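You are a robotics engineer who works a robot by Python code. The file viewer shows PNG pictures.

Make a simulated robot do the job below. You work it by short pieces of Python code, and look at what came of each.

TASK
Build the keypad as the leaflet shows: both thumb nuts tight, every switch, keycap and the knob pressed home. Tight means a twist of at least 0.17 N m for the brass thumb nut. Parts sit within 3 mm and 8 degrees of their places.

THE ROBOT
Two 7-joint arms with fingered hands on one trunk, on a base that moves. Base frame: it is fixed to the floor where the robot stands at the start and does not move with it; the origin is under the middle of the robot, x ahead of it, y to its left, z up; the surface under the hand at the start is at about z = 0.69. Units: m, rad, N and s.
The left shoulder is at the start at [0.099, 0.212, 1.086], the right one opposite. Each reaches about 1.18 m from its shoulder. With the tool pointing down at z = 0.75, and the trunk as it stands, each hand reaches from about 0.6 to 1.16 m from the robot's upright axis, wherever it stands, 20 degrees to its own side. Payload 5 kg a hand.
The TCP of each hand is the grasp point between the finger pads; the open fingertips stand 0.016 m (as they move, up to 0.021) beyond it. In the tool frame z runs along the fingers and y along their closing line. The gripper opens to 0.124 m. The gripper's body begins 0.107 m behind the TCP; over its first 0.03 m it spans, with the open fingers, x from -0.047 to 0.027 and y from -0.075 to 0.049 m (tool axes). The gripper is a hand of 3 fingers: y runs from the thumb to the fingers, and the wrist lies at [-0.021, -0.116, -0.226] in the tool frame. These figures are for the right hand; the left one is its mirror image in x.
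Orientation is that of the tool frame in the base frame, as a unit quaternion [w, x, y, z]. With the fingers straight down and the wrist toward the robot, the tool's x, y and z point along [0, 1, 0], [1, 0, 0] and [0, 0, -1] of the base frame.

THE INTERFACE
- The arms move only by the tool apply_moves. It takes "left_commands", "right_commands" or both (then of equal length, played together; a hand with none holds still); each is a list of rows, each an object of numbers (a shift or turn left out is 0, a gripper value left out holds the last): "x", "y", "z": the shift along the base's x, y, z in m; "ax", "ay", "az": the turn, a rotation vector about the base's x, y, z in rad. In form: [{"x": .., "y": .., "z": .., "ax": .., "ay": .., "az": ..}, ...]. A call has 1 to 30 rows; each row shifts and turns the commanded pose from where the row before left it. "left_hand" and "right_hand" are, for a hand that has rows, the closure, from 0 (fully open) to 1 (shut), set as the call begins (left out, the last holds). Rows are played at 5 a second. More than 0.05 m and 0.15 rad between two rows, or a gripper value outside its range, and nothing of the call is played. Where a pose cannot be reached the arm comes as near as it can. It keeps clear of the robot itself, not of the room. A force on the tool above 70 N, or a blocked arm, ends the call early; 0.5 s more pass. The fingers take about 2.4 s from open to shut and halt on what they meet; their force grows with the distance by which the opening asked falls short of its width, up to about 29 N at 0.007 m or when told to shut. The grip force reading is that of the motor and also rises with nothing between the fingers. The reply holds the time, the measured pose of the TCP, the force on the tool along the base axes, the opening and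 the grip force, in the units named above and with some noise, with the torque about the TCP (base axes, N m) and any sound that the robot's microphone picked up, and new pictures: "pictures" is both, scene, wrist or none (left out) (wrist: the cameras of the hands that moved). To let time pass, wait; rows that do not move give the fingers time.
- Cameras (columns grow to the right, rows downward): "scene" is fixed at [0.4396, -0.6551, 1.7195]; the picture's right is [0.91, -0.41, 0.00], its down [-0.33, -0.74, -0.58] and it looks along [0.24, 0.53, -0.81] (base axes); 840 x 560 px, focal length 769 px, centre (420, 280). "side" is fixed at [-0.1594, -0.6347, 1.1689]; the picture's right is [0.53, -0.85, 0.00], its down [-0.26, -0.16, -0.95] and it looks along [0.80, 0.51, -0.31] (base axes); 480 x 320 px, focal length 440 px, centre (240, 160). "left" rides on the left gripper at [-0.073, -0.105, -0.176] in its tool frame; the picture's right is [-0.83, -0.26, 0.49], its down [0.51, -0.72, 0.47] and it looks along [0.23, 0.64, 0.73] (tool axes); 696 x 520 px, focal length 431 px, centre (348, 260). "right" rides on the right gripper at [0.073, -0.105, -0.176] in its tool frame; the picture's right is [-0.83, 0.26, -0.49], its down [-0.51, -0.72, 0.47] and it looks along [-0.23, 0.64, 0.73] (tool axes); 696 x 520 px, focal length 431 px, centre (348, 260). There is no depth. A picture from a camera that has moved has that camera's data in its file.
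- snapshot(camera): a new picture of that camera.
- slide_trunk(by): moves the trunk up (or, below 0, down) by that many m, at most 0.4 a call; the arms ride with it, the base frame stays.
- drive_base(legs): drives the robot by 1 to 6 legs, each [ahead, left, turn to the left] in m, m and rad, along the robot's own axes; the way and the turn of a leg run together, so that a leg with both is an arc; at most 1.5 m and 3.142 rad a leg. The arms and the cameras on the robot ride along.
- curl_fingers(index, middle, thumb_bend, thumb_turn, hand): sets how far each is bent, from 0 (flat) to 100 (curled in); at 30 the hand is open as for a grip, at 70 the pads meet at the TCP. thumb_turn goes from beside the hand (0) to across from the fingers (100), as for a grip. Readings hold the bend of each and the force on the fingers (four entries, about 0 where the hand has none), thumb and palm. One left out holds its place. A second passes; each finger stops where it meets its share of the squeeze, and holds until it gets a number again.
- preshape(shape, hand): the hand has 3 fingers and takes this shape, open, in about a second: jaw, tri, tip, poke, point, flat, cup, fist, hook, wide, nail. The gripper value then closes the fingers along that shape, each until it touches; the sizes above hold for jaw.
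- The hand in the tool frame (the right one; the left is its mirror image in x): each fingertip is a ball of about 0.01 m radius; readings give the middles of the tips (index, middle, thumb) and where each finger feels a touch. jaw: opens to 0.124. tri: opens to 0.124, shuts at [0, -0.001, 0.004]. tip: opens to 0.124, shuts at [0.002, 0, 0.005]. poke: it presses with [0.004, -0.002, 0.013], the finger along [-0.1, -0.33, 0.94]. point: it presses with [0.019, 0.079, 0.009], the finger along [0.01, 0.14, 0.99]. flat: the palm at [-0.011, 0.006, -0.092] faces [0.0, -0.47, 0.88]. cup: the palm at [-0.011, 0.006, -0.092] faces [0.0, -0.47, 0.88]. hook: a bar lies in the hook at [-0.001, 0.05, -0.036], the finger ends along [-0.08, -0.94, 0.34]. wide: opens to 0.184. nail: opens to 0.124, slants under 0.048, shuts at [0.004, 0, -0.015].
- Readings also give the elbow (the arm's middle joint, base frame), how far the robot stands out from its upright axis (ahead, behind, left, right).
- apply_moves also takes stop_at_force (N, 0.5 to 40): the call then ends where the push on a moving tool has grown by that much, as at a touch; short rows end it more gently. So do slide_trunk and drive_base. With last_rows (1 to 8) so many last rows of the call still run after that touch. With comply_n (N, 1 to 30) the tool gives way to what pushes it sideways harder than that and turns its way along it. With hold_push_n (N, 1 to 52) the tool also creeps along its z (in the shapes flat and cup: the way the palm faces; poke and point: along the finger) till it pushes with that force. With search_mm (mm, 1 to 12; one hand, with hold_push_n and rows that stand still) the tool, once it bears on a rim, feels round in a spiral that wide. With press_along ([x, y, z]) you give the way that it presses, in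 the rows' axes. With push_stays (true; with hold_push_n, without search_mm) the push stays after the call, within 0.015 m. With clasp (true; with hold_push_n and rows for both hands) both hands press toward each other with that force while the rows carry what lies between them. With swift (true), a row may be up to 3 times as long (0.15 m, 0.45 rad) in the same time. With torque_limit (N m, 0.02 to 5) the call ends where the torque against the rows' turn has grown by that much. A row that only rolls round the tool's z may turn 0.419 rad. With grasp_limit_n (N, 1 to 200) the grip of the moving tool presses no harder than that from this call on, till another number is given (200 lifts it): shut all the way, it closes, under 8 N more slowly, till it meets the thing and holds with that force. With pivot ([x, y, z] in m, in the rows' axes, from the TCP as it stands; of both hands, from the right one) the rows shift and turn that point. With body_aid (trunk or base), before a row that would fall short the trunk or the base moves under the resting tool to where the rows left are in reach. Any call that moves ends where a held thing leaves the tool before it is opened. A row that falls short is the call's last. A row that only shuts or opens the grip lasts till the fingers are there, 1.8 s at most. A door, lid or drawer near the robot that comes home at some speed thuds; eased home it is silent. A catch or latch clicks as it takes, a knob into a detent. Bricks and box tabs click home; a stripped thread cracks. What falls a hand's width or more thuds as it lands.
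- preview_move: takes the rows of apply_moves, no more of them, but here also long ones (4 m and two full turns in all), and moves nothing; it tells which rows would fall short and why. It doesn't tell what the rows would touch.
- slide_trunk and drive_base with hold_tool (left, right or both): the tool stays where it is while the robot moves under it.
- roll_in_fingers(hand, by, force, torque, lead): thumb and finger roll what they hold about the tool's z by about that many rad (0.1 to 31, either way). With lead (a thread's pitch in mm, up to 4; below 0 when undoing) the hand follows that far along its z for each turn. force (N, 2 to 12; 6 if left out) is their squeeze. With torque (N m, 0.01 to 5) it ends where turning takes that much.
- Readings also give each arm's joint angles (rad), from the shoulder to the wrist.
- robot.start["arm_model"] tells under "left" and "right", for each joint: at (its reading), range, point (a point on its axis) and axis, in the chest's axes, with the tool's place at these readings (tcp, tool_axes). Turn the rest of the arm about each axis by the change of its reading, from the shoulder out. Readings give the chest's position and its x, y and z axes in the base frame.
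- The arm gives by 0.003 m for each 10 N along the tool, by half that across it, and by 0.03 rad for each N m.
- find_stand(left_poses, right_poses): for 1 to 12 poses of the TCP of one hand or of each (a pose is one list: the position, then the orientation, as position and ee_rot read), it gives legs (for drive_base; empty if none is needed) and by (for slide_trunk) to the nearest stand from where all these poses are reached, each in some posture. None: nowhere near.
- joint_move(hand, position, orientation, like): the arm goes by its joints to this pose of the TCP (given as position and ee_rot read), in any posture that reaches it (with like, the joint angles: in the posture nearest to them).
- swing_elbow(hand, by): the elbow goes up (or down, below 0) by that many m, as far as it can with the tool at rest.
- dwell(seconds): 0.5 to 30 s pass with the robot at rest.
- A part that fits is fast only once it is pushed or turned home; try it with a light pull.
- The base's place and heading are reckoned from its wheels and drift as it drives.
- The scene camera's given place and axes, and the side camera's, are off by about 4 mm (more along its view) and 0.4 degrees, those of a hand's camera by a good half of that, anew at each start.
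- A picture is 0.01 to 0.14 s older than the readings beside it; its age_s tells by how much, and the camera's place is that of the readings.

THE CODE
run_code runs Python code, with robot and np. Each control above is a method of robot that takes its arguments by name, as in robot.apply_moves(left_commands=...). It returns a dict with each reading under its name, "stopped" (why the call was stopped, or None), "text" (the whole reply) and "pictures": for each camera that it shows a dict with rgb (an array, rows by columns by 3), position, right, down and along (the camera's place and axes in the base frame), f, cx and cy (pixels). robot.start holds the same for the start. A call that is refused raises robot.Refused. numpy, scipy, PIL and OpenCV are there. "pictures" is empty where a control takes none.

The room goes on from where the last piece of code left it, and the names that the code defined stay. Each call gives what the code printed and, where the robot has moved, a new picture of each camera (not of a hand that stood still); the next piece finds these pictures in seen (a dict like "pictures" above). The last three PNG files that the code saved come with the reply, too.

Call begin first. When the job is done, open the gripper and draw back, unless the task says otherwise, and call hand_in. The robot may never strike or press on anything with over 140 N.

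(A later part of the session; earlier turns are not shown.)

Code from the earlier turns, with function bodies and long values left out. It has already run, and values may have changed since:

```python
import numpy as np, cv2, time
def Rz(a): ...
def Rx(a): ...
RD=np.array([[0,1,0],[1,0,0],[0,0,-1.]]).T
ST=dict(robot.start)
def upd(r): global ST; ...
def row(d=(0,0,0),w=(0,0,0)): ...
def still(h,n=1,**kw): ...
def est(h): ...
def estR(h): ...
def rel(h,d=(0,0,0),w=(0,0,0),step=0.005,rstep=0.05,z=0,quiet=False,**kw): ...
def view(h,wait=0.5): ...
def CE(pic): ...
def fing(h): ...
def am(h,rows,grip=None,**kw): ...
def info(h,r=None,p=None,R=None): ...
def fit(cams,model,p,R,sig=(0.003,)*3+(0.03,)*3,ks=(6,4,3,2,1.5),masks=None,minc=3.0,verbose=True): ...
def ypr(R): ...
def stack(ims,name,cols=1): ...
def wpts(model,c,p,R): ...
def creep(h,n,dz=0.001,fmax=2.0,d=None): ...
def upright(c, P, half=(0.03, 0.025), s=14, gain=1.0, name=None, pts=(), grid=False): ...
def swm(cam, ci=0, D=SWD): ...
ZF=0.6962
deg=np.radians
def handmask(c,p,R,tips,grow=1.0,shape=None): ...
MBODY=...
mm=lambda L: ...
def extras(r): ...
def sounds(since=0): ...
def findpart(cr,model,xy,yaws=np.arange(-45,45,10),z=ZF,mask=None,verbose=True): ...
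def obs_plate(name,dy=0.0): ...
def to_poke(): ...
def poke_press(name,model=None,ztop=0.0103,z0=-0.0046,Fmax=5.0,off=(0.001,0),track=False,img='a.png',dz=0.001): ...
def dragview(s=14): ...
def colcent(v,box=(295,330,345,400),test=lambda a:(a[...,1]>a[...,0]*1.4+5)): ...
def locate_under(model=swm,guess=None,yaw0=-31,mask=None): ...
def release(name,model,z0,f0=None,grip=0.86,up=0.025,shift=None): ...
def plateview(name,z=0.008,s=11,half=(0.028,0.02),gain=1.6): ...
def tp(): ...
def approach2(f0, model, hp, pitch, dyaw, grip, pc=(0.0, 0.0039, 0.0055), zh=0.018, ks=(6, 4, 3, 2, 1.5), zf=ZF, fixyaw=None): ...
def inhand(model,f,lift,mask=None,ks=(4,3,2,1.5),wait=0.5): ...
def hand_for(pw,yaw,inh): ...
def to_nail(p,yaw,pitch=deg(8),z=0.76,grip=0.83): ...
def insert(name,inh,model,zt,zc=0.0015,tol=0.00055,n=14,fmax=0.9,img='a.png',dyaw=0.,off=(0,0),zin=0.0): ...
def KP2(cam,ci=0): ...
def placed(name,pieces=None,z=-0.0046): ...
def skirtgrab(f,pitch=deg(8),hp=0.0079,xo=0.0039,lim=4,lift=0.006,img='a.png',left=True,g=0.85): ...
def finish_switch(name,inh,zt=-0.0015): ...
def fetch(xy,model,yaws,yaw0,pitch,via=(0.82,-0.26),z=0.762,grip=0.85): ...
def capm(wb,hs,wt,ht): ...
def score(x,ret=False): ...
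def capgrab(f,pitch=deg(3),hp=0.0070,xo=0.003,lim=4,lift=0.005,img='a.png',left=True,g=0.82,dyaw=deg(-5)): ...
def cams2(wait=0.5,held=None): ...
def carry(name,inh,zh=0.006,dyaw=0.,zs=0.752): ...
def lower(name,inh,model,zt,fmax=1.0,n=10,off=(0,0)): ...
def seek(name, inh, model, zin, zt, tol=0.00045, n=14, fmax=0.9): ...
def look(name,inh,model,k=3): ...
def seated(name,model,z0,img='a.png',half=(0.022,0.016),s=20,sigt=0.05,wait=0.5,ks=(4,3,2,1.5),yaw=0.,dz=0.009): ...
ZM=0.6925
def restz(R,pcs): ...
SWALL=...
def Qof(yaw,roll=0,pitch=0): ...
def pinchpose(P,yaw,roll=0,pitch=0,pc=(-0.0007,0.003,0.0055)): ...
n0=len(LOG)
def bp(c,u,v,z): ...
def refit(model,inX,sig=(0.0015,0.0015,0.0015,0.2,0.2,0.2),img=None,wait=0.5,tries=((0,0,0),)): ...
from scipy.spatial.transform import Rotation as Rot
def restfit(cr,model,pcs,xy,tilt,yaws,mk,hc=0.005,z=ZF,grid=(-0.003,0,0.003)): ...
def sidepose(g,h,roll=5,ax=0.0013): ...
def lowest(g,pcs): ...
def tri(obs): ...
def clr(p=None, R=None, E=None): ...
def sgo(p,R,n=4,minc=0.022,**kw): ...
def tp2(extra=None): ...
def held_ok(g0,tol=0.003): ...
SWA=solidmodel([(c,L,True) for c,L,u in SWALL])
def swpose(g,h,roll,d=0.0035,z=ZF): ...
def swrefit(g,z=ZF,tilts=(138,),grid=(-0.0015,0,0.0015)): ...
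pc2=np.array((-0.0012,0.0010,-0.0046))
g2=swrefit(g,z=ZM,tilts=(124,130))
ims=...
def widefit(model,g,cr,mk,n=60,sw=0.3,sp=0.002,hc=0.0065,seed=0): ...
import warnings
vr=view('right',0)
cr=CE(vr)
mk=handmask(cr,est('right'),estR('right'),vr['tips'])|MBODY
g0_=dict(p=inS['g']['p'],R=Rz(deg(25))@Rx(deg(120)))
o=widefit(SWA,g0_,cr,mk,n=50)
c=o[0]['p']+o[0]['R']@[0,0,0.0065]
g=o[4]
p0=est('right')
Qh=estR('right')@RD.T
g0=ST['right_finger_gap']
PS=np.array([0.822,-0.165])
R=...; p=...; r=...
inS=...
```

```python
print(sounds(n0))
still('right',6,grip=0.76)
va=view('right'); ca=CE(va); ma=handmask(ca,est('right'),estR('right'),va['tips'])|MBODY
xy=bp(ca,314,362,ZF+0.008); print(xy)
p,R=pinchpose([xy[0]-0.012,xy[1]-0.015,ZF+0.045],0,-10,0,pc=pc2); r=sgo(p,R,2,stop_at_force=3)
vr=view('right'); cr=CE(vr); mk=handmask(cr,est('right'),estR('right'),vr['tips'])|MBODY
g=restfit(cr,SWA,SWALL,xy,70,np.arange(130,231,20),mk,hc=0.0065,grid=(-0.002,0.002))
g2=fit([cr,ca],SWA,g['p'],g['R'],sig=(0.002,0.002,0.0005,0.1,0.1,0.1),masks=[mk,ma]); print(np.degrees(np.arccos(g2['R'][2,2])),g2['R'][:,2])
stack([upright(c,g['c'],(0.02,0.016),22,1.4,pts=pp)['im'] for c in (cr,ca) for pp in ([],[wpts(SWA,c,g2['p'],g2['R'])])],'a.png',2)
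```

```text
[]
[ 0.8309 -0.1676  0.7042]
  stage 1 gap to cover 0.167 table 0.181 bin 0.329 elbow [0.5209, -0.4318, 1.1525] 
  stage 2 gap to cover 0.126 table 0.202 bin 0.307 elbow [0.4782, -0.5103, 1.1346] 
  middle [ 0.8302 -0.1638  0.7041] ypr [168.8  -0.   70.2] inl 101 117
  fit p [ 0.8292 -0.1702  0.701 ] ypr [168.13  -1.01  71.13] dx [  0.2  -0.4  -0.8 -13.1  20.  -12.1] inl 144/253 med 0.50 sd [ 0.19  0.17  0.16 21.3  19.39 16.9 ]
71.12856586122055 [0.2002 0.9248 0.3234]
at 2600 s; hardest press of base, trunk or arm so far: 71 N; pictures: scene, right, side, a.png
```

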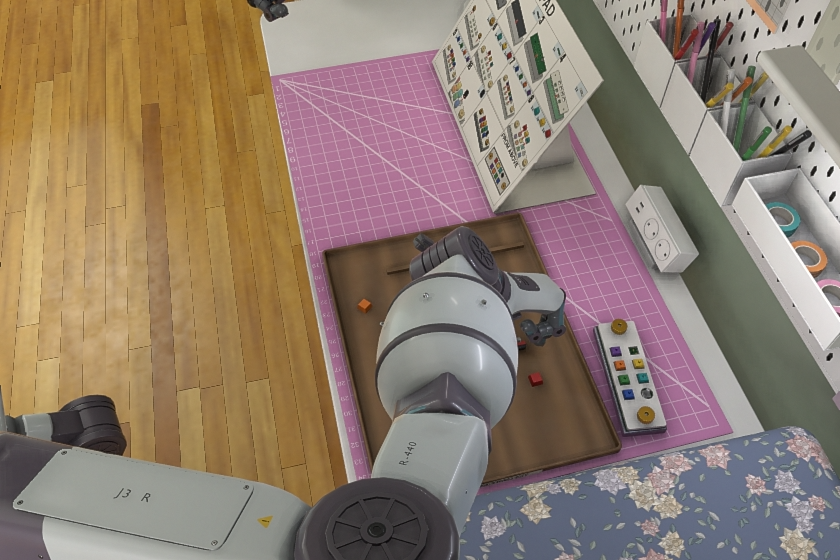

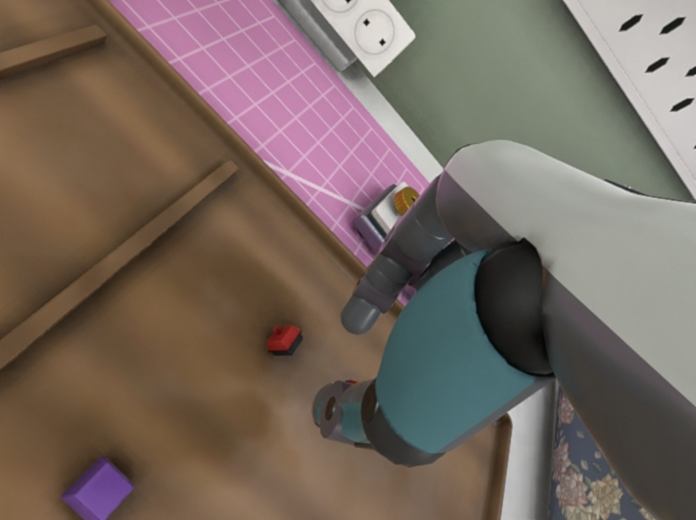

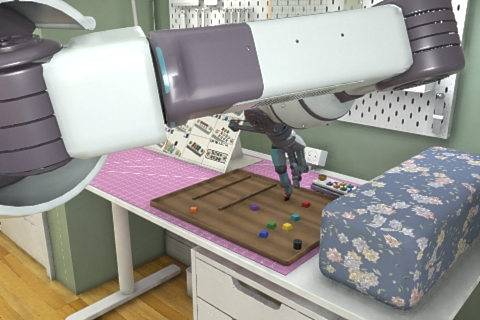

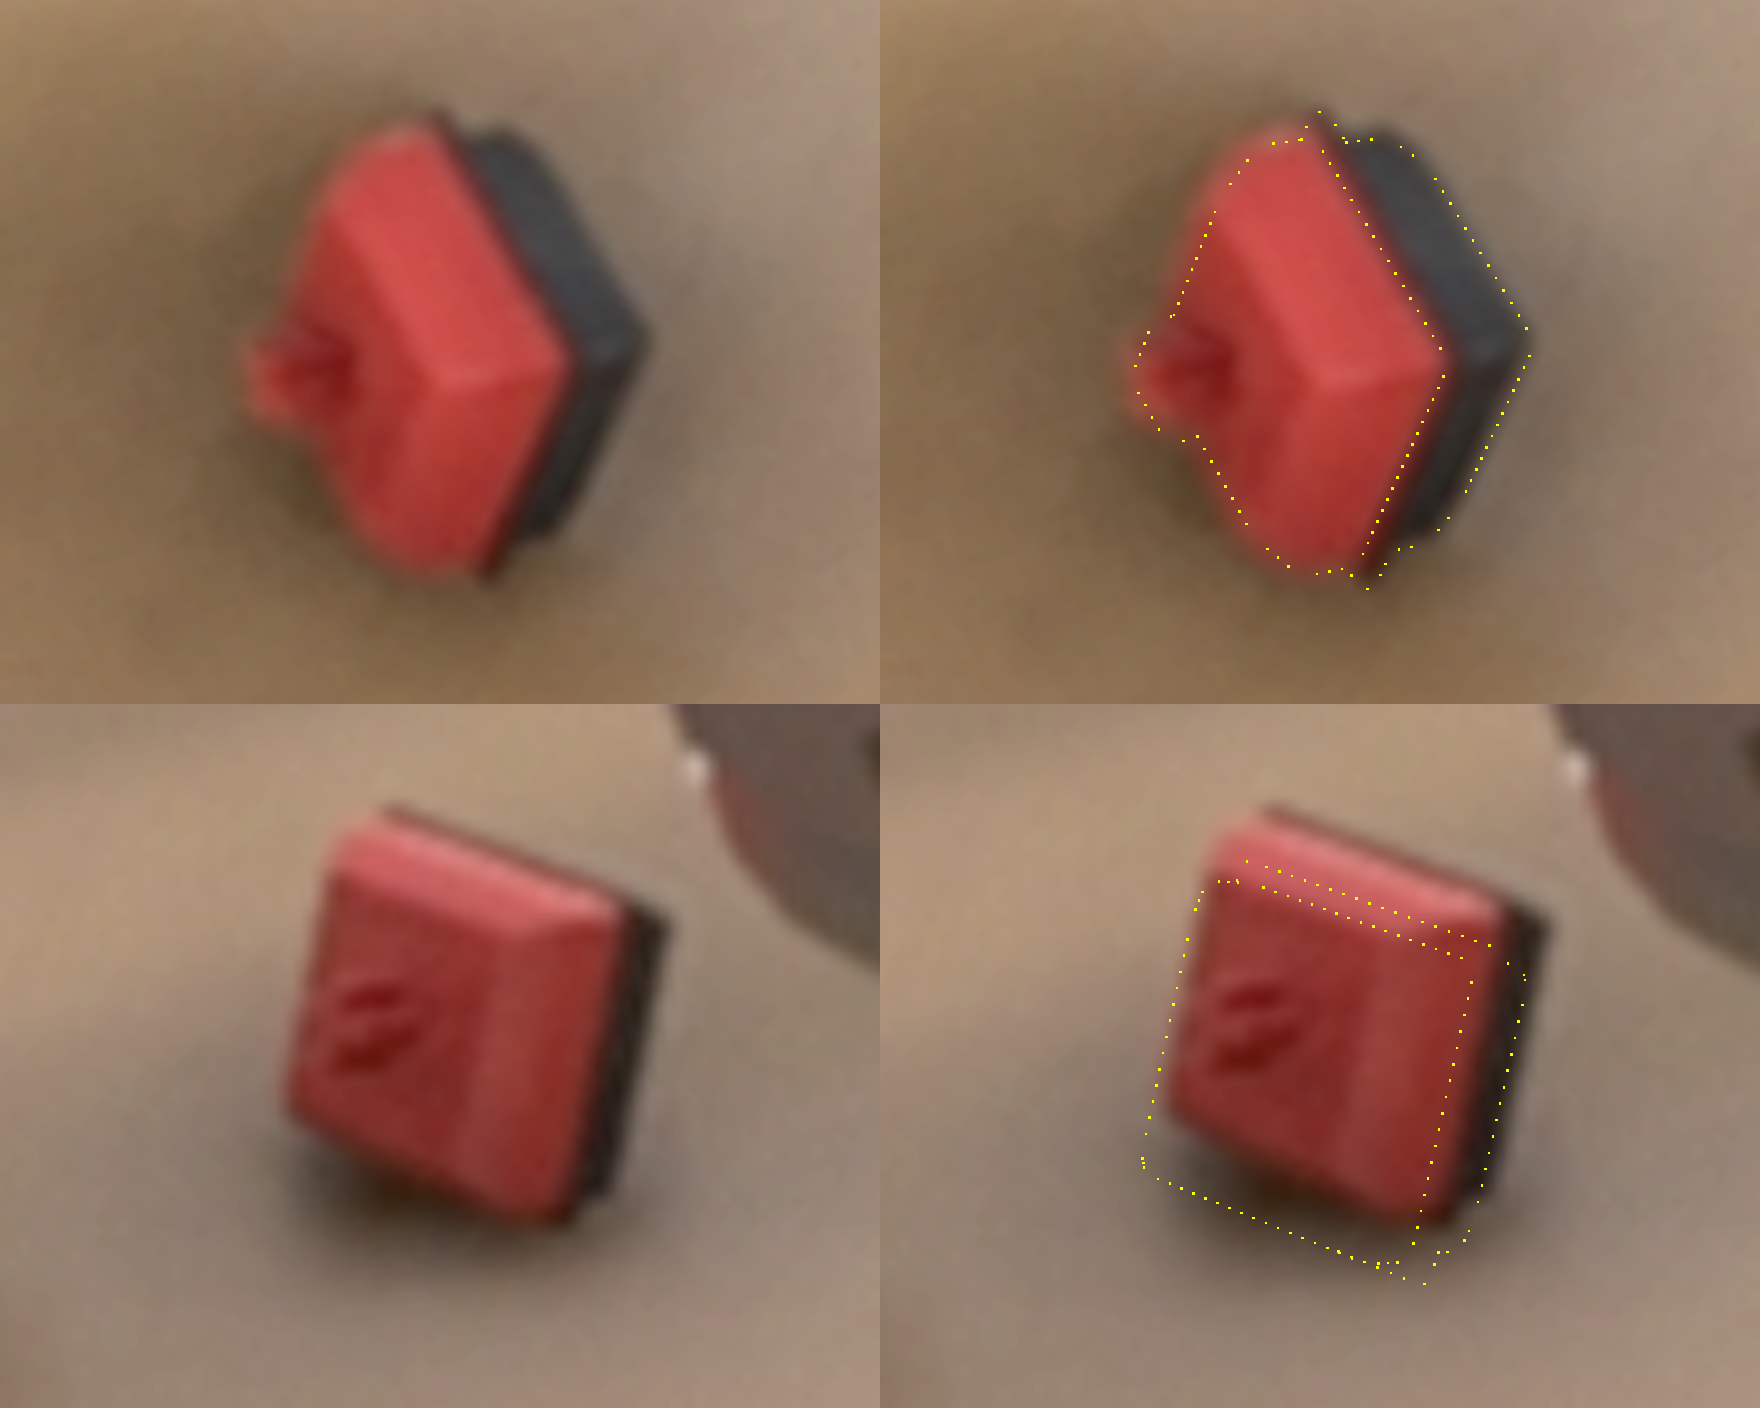

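```python
gsd=g
p,R=pinchpose([0.825,-0.165,ZF+0.075],-14,-10); r=sgo(p,R,1)
upd(robot.preshape(shape='nail',hand='right')); still('right',8,grip=0.84,grasp_limit_n=4); fing('right')
def sidenail(g,hmin,dz=0.,roll=-50,hp=0.0075):
    P=g['p']+g['R']@[0,0,hp]; P[2]=max(P[2],ZF+hmin)+dz
    return pinchpose(P,ypr(g['R'])[0]-180-2,roll,0,pc=(-0.0005,0.004,0.0055))
p,R=sidenail(gsd,0.0095,0.022); r=sgo(p,R,3,stop_at_force=2.5)
ims=[]
for dz in (0.008,0.002):
    if not r: break
    g2=swrefit(gsd,tilts=(70,))
    if g2['inl']>0.6*g2['n']: gsd=g2
    ims.append(upright(g2['cr'],g2['c'],(0.03,0.022),15,1.5,pts=[wpts(SWA,g2['cr'],g2['p'],g2['R'])])['im'])
    p,R=sidenail(gsd,0.0095,dz); r=sgo(p,R,1,step=0.003,stop_at_force=1.5)
g2=swrefit(gsd,tilts=(70,)); ims.append(upright(g2['cr'],g2['c'],(0.03,0.022),15,1.5,pts=[wpts(SWA,g2['cr'],g2['p'],g2['R'])])['im'])
stack(ims,'a.png',2); info('right'); fing('right')
```

```text
stage 1 gap to cover 0.163 table 0.223 bin 0.303 elbow [0.4953, -0.4756, 1.1452] 
  tips [[0.0049, 0.0197, -0.0136], [-0.0132, -0.004, -0.0557], [0.0031, -0.0211, -0.017]] forces [0.1, 0.1, 0.0, 0.1, 0.1, 0.0] gap 0.0206 gf 0.0
  stage 1 gap to cover 0.183 table 0.199 bin 0.300 elbow [0.5254, -0.4187, 1.149] 
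  stage 2 gap to cover 0.202 table 0.164 bin 0.300 elbow [0.5516, -0.3678, 1.1449] 
  stage 3 gap to cover 0.210 table 0.119 bin 0.307 elbow [0.5693, -0.3051, 1.1288] 
  middle [ 0.8289 -0.1609  0.704 ] ypr [171.   -0.1  70. ] inl 89 130
  stage 1 gap to cover 0.204 table 0.104 bin 0.319 elbow [0.5649, -0.3082, 1.1271] 
  middle [ 0.8281 -0.1597  0.7041] ypr [169.8   0.   70.1] inl 70 109
  stage 1 gap to cover 0.203 table 0.099 bin 0.319 elbow [0.5687, -0.3035, 1.1222] 
  middle [ 0.8288 -0.1598  0.7041] ypr [170.5  -0.1  70. ] inl 54 94
R t=2613.6 p=[ 0.827  -0.1656  0.7075] est=[ 0.8273 -0.1656  0.7073] F=[0.0, -0.2, -0.2] T=[0.01, -0.01, -0.04] gap=0.0206 gf=0.0 elz=1.12
  tips [[0.0049, 0.0197, -0.0136], [-0.0132, -0.004, -0.0557], [0.0031, -0.0211, -0.017]] forces [0.0, 0.0, 0.1, 0.0, 0.1, 0.1] gap 0.0206 gf 0.0
at 2614 s; hardest press of base, trunk or arm so far: 71 N; pictures: scene, right, side, a.png
```

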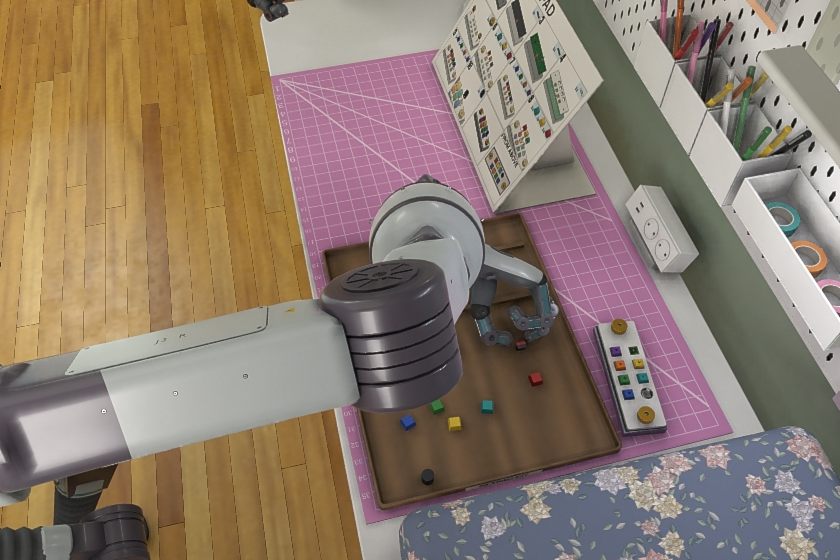

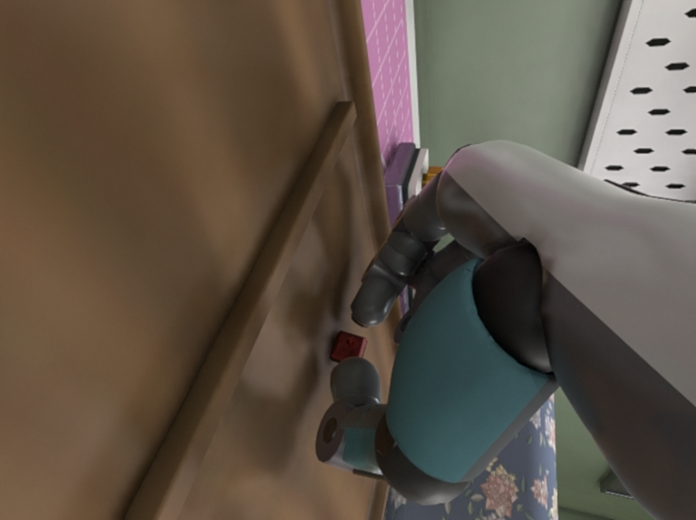

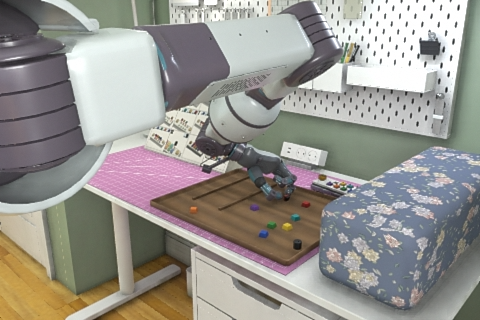

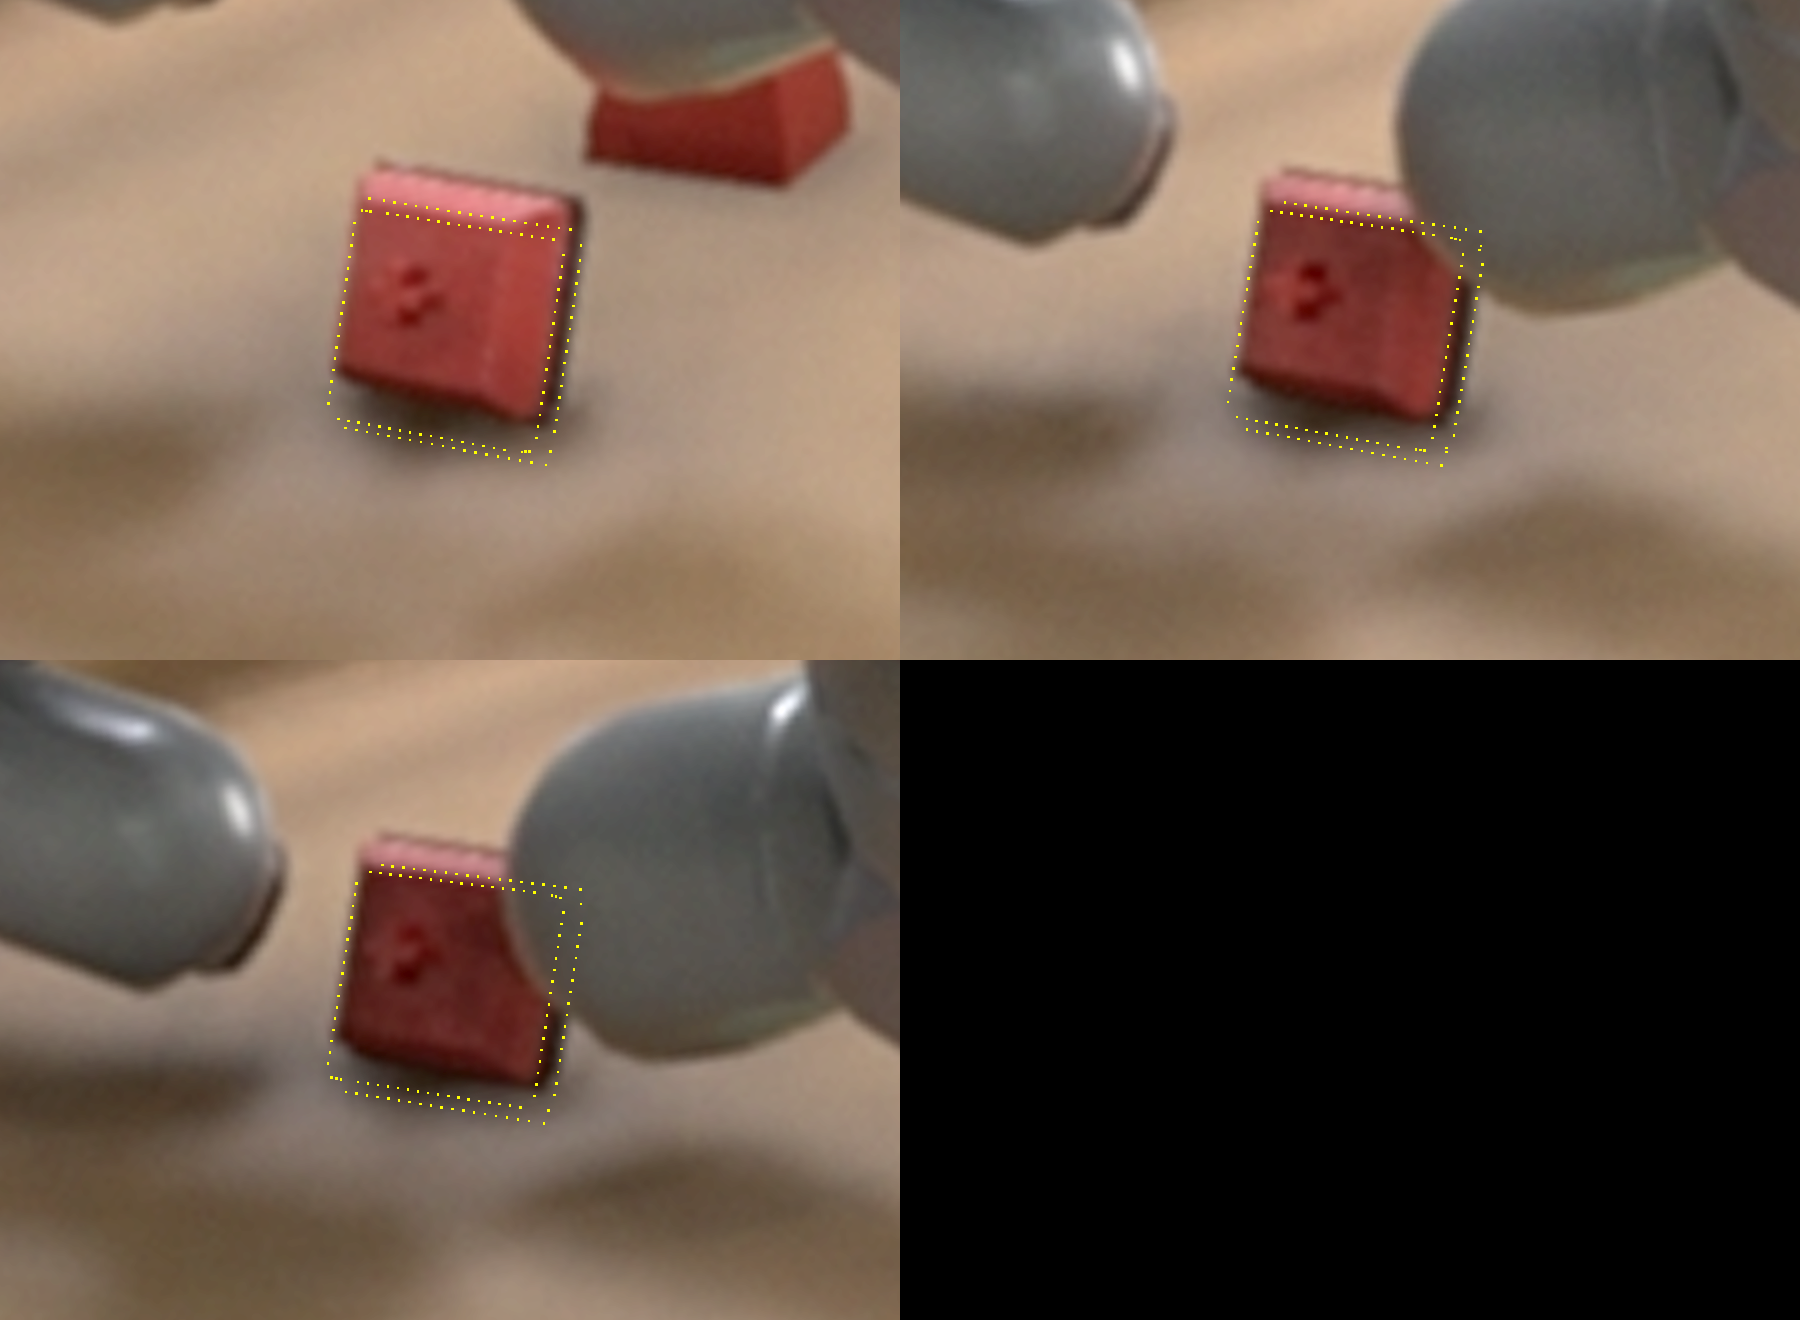

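```python
vr=view('right',0); cr=CE(vr); mk=handmask(cr,est('right'),estR('right'),vr['tips'])|MBODY
best=None
for dz in (0,0.001,0.002):
    f=fit([cr],SWA,g['p']+[0,0,dz],g['R'],sig=(0.001,0.001,0.001,0.01,0.01,0.03),masks=[mk],ks=(3,2,1.5),verbose=True)
    if best is None or f['inl']>best['inl']: best=f
f=best; Qh=estR('right')@RD.T; print('h 7.5 point in hand',np.round(Qh.T@(f['p']+f['R']@[0,0,0.0075]-est('right'))*1000,1),np.round(ypr(Qh.T@f['R']@Rz(np.pi)),1))
upright(cr,f['p']+f['R']@[0,0,0.0075],(0.03,0.022),20,1.6,pts=[wpts(SWA,cr,f['p'],f['R'])],name='a.png');
```

```text
fit p [ 0.8288 -0.1693  0.7014] ypr [169.54  -0.11  70.17] dx [-0.2  0.5 -0.5  0.1  1.3 12.4] inl 50/93 med 0.49 sd [ 0.33  0.84  0.26  9.83  9.21 23.76]
  fit p [ 0.8286 -0.1695  0.703 ] ypr [169.54  -0.    70.26] dx [-0.4  0.3  0.2 -1.8 -0.2 12.4] inl 69/88 med 0.33 sd [ 0.33  0.81  0.26  9.77  8.91 24.17]
  fit p [ 0.8286 -0.1699  0.7037] ypr [169.69  -0.13  70.22] dx [-0.4 -0.1 -0.1 -0.7  1.8 15. ] inl 59/87 med 0.43 sd [ 0.33  0.83  0.26  9.8   8.99 25.18]
h 7.5 point in hand [1.9 3.6 1.6] [  1.   -1.3 -20.2]
at 2614 s; hardest press of base, trunk or arm so far: 71 N; pictures: a.png
```

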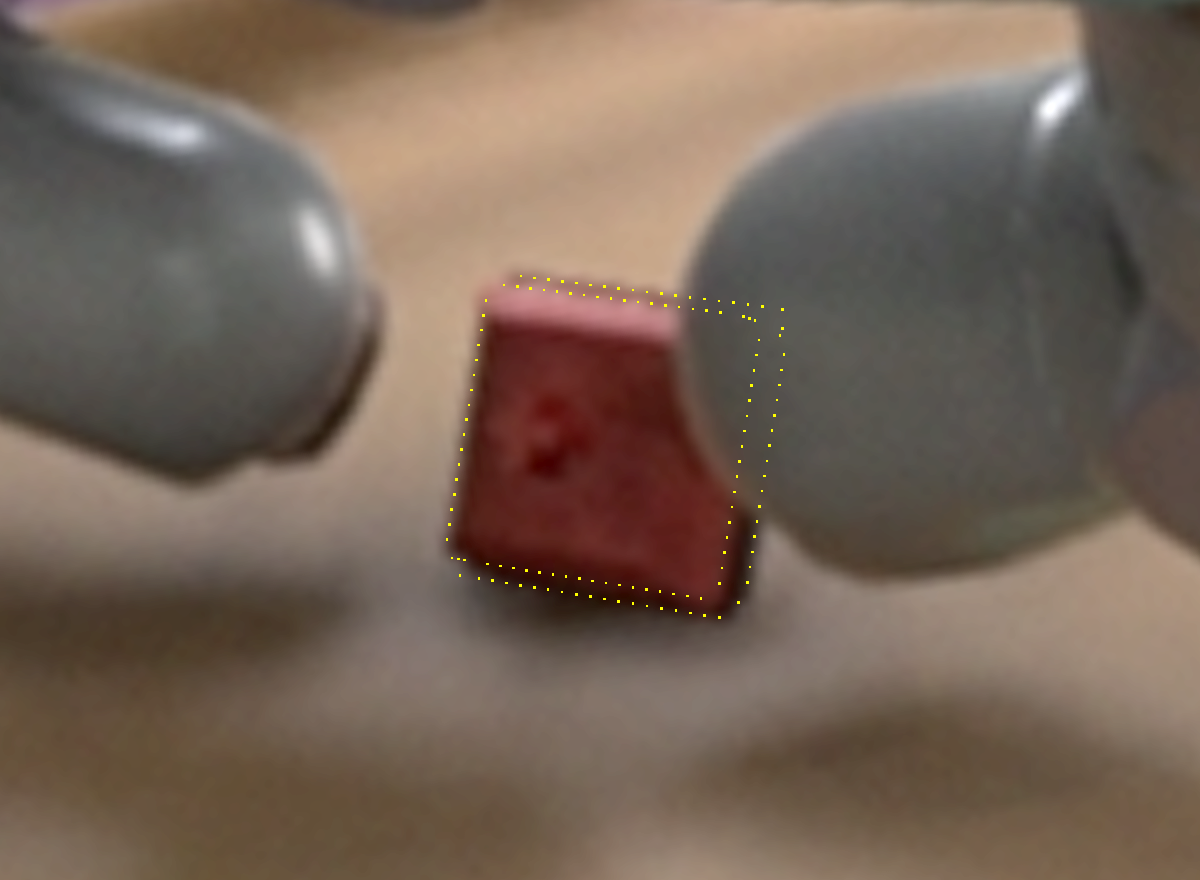

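```python
d=Qh@(Qh.T@(f['p']+f['R']@[0,0,0.0073]-est('right'))-np.array([-0.0005,0.004,0.0055])); print(d)
r=rel('right',(d[0],d[1],0),step=0.002,stop_at_force=1.5,quiet=True)
still('right',3); F0=np.array(ST['right_mean force'])
for i in range(2):
    am('right',[row((0,0,d[2]/2)),row(),row(),row()]); F=np.array(ST['right_mean force'])-F0; print(F,ST['right_finger forces'])
    if F[2]>0.8: am('right',[row((0,0,0.0008)),row(),row()]); break
still('right',3,grip=0.88)
p0=est('right'); Qh=estR('right')@RD.T; inS=dict(p=Qh.T@(f['p']-p0),R=Qh.T@f['R']); a=refit(SWA,inS,sig=(0.001,0.001,0.001,0.02,0.02,0.03)); ims=[a['ims'][1]]
r=still('right',8,grip=1.0,grasp_limit_n=4); info('right',r); fing('right')
if min(ST['right_finger forces'][0],ST['right_finger forces'][4])>1.5 and ST['right_finger_gap']>0.004:
    rel('right',(0,0,0.008),step=0.002,quiet=True); fing('right')
inS=refit(SWA,a,sig=(0.0015,0.0015,0.001,0.1,0.1,0.1),tries=((0,0,0),(0.15,0,0),(0,0,0.12))); ims+=inS['ims']
stack(ims,'a.png',2)
```

```text
[ 0.0016 -0.0038 -0.0023]
[-0.07  0.37  0.44] [0.0, 0.1, 0.1, 0.0, 0.1, 0.0]
[-0.06  0.2   0.5 ] [0.0, 0.0, 0.0, 0.1, 0.0, 0.0]
  in hand [-0.3  1.9 -1.8] [-178.5    1.3   20.3] axis [0.17 0.93 0.34] inl 39 78
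R t=2621.2 p=[ 0.8283 -0.1692  0.7038] est=[ 0.8287 -0.1692  0.7044] F=[-0.1, -0.5, 0.4] T=[0.02, -0.01, 0.01] gap=0.0074 gf=4.4 elz=1.12 |left_mean force: [-0.06, -0.06, 0.0] |right_mean force: [0.02, 0.04, 0.06] |right_touch: [[-0.001, 0.0064, -0.0057], None, [-0.0032, -0.0085, -0.0058]] |hardest press of base, trunk or arm so far: 71 N |stops so far: 1
  tips [[0.0053, 0.0137, -0.0141], [-0.0117, -0.0051, -0.0668], [0.0031, -0.0149, -0.0164]] forces [3.2, 0.0, 0.0, 0.0, 3.1, 0.0] gap 0.0074 gf 4.4
  tips [[0.0053, 0.0137, -0.0141], [-0.0117, -0.0051, -0.0668], [0.0031, -0.0149, -0.0164]] forces [3.2, 0.1, 0.0, 0.0, 3.1, 0.0] gap 0.0073 gf 4.0
  in hand [-0.7  0.2 -2.1] [-175.9    0.8   20.9] axis [0.16 0.93 0.33] inl 33 60
at 2623 s; hardest press of base, trunk or arm so far: 71 N; pictures: scene, right, side, a.png
```

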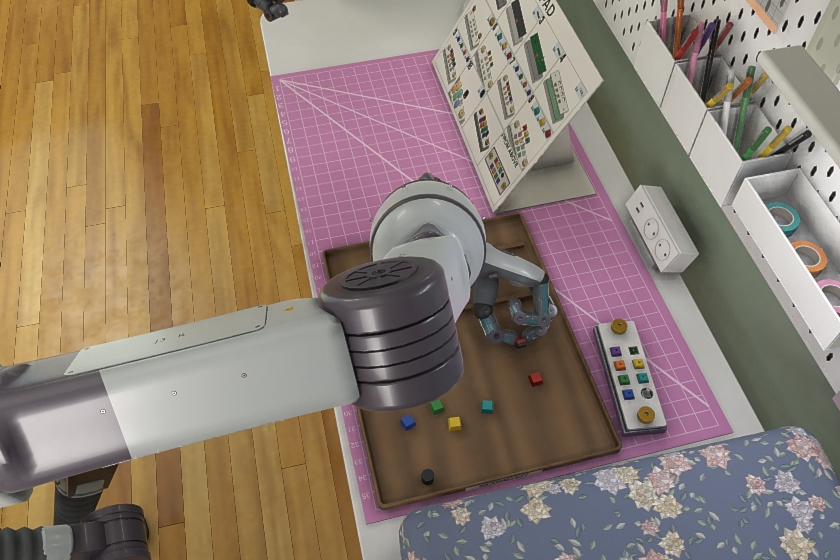

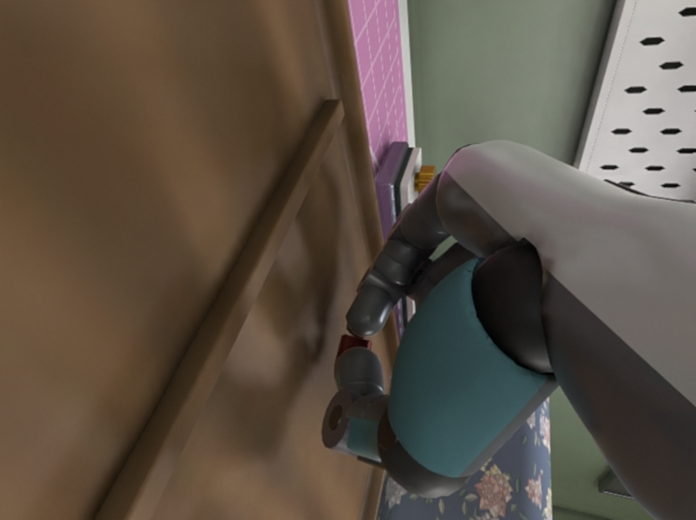

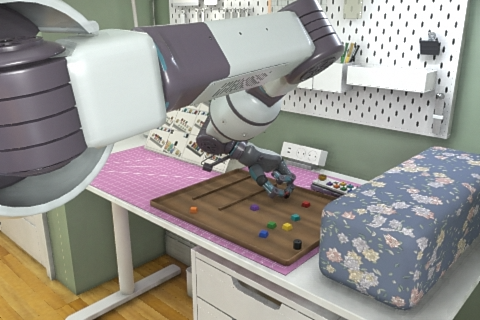

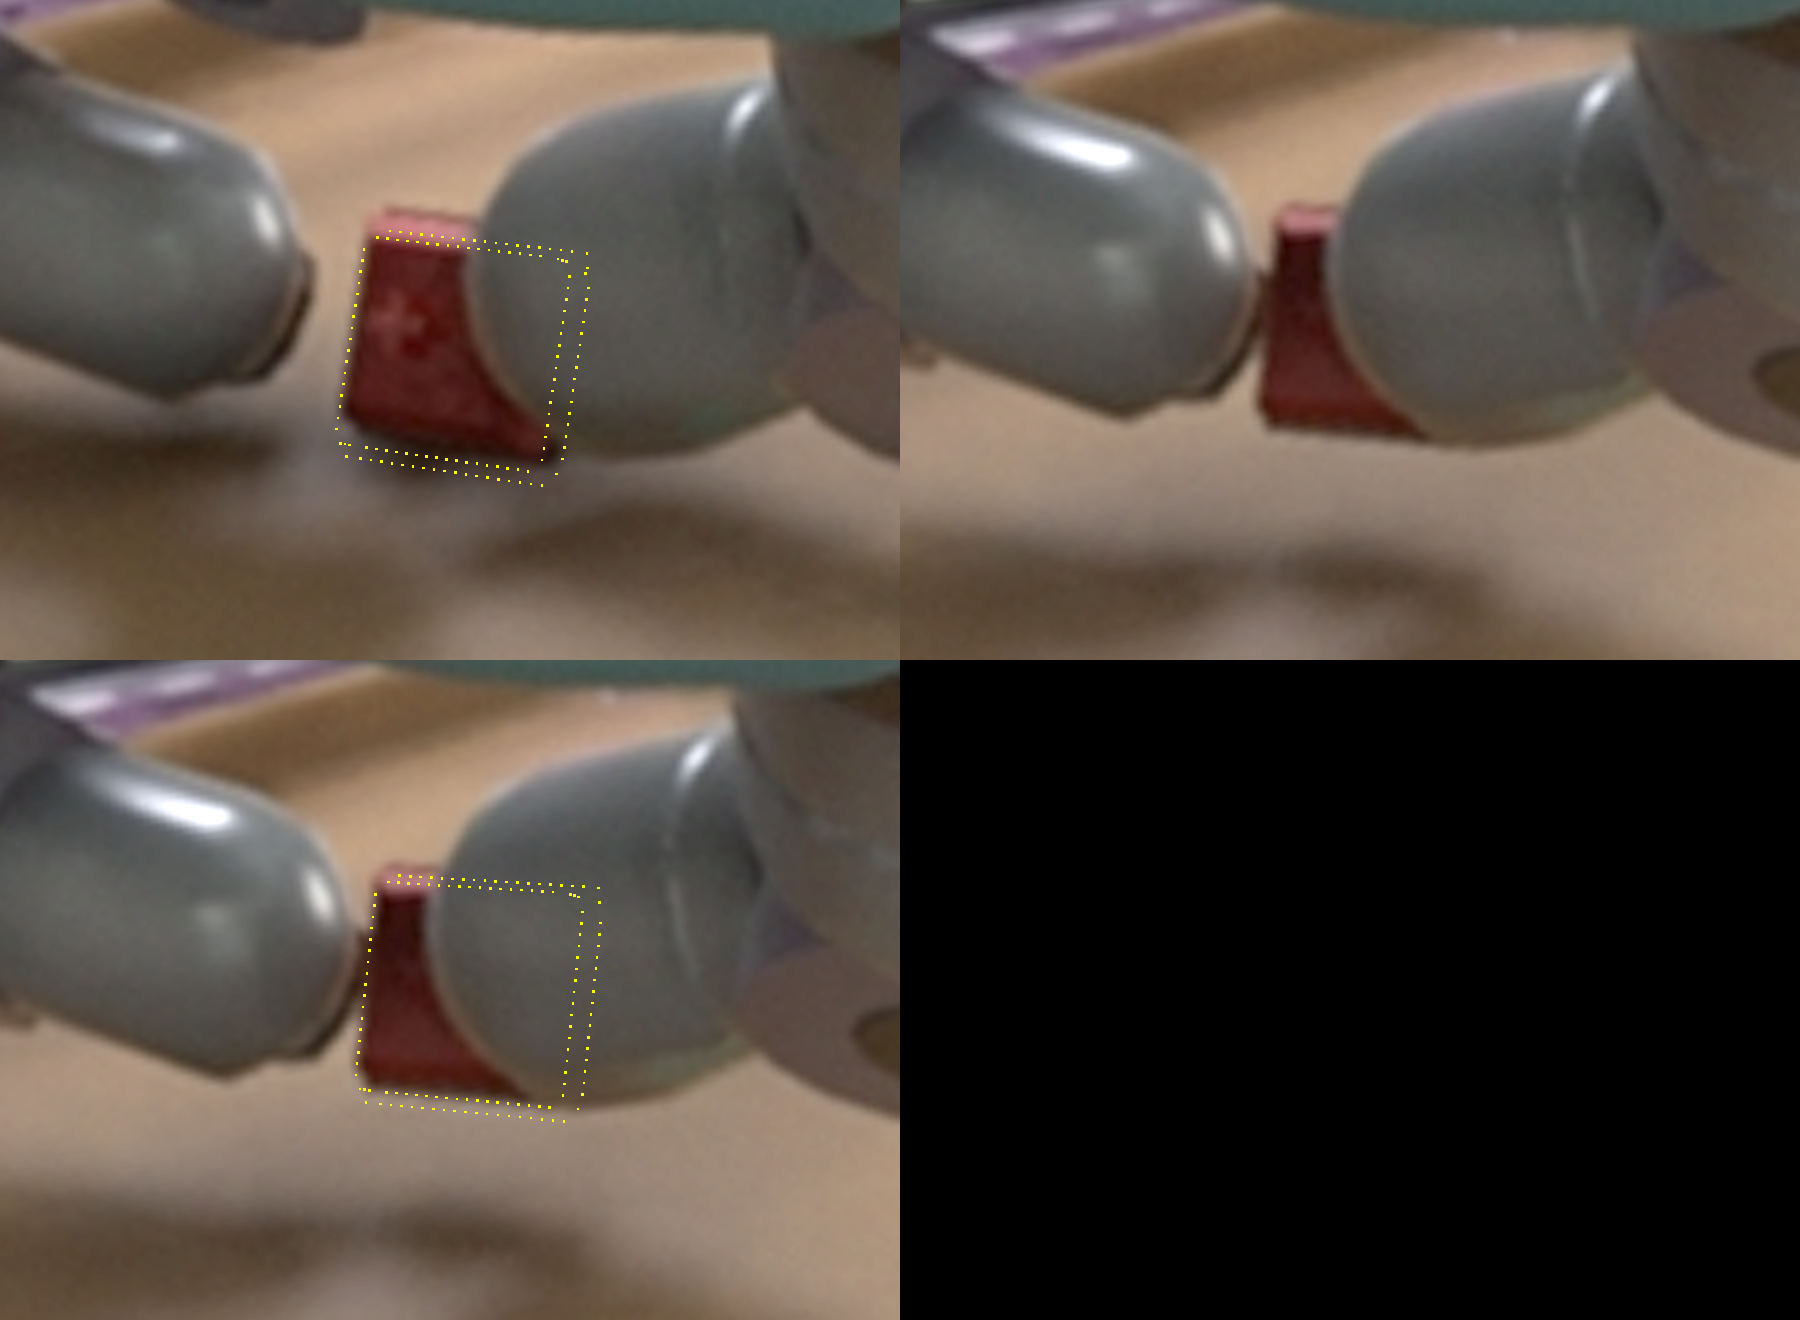

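```python
g0=ST['right_finger_gap']; pcn=np.array((-0.0005,0.004,0.0055))
P=est('right')+estR('right')@RD.T@pcn; print(P); P[2]=ZF+0.017
p,R=pinchpose(P,-14,8,3,pc=pcn); r=sgo(p,R,3,stop_at_force=2.5); ok=held_ok(g0)
inS=refit(SWA,inS,sig=(0.001,0.001,0.001,0.08,0.08,0.08),tries=((0,0,0),(0.15,0,0),(0.3,0,0))); ims=inS['ims']
tl=np.degrees(np.arccos(inS['g']['R'][2,2])); lo=lowest(inS['g'],SWALL); print('over floor',lo,'tilt',tl)
if r and ok and tl<25:
    r=rel('right',(0,0,-max(0,lo-0.0025)),step=0.002,stop_at_force=1.5,quiet=True)
    F=creep('right',4,dz=0.0009,fmax=0.7)
    r=still('right',5,grip=0.84); fing('right')
    rel('right',(0,0,0.025),step=0.004,quiet=True)
    p,R=pinchpose([P[0],P[1],ZF+0.05],-14,0,7,pc=pcn); r=sgo(p,R,1)
    vr=view('right'); cr=CE(vr); mk=handmask(cr,est('right'),estR('right'),vr['tips'])|MBODY
    fsr=findpart(cr,swm,P,[-30,-20,-10,0,10],mask=mk)
    ims.append(upright(cr,fsr['p']+[0,0,0.007],(0.03,0.022),15,1.5,pts=[wpts(swm,cr,fsr['p'],fsr['R'])])['im'])
stack(ims,'a.png',2)
```

```text
[ 0.8294 -0.1623  0.7129]
  stage 1 gap to cover 0.177 table 0.143 bin 0.311 elbow [0.5471, -0.384, 1.1343] 
  stage 2 gap to cover 0.126 table 0.160 bin 0.313 elbow [0.5115, -0.4606, 1.1143] 
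  stage 3 gap to cover 0.075 table 0.152 bin 0.319 elbow [0.4652, -0.5242, 1.0919] 
   gap 0.0073 3.2 3.3 held
  in hand [ 0.  -0.4 -1.3] [179.6   0.7  27. ] axis [0.03 0.33 0.94] inl 50 67
over floor 0.007039838634516626 tilt 19.389277548724056
   z=0.7010 F [0.11 0.2  0.62] gap 0.0074 []
   z=0.7002 F [-0.08 -0.03  0.42] gap 0.0074 []
   z=0.6993 F [-0.01 -0.08  0.78] gap 0.0075 []
  tips [[0.0049, 0.0206, -0.0142], [-0.012, -0.0051, -0.0575], [0.003, -0.0206, -0.0166]] forces [0.0, 0.0, 0.0, 0.1, 0.0, 0.1] gap 0.0198 gf 0.1
  stage 1 gap to cover 0.113 table 0.181 bin 0.329 elbow [0.4782, -0.51, 1.1163] 
  part [ 0.8286 -0.1649  0.6962] yaw -12.1 inl 53 70
at 2638 s; hardest press of base, trunk or arm so far: 71 N; pictures: scene, right, side, a.png
```

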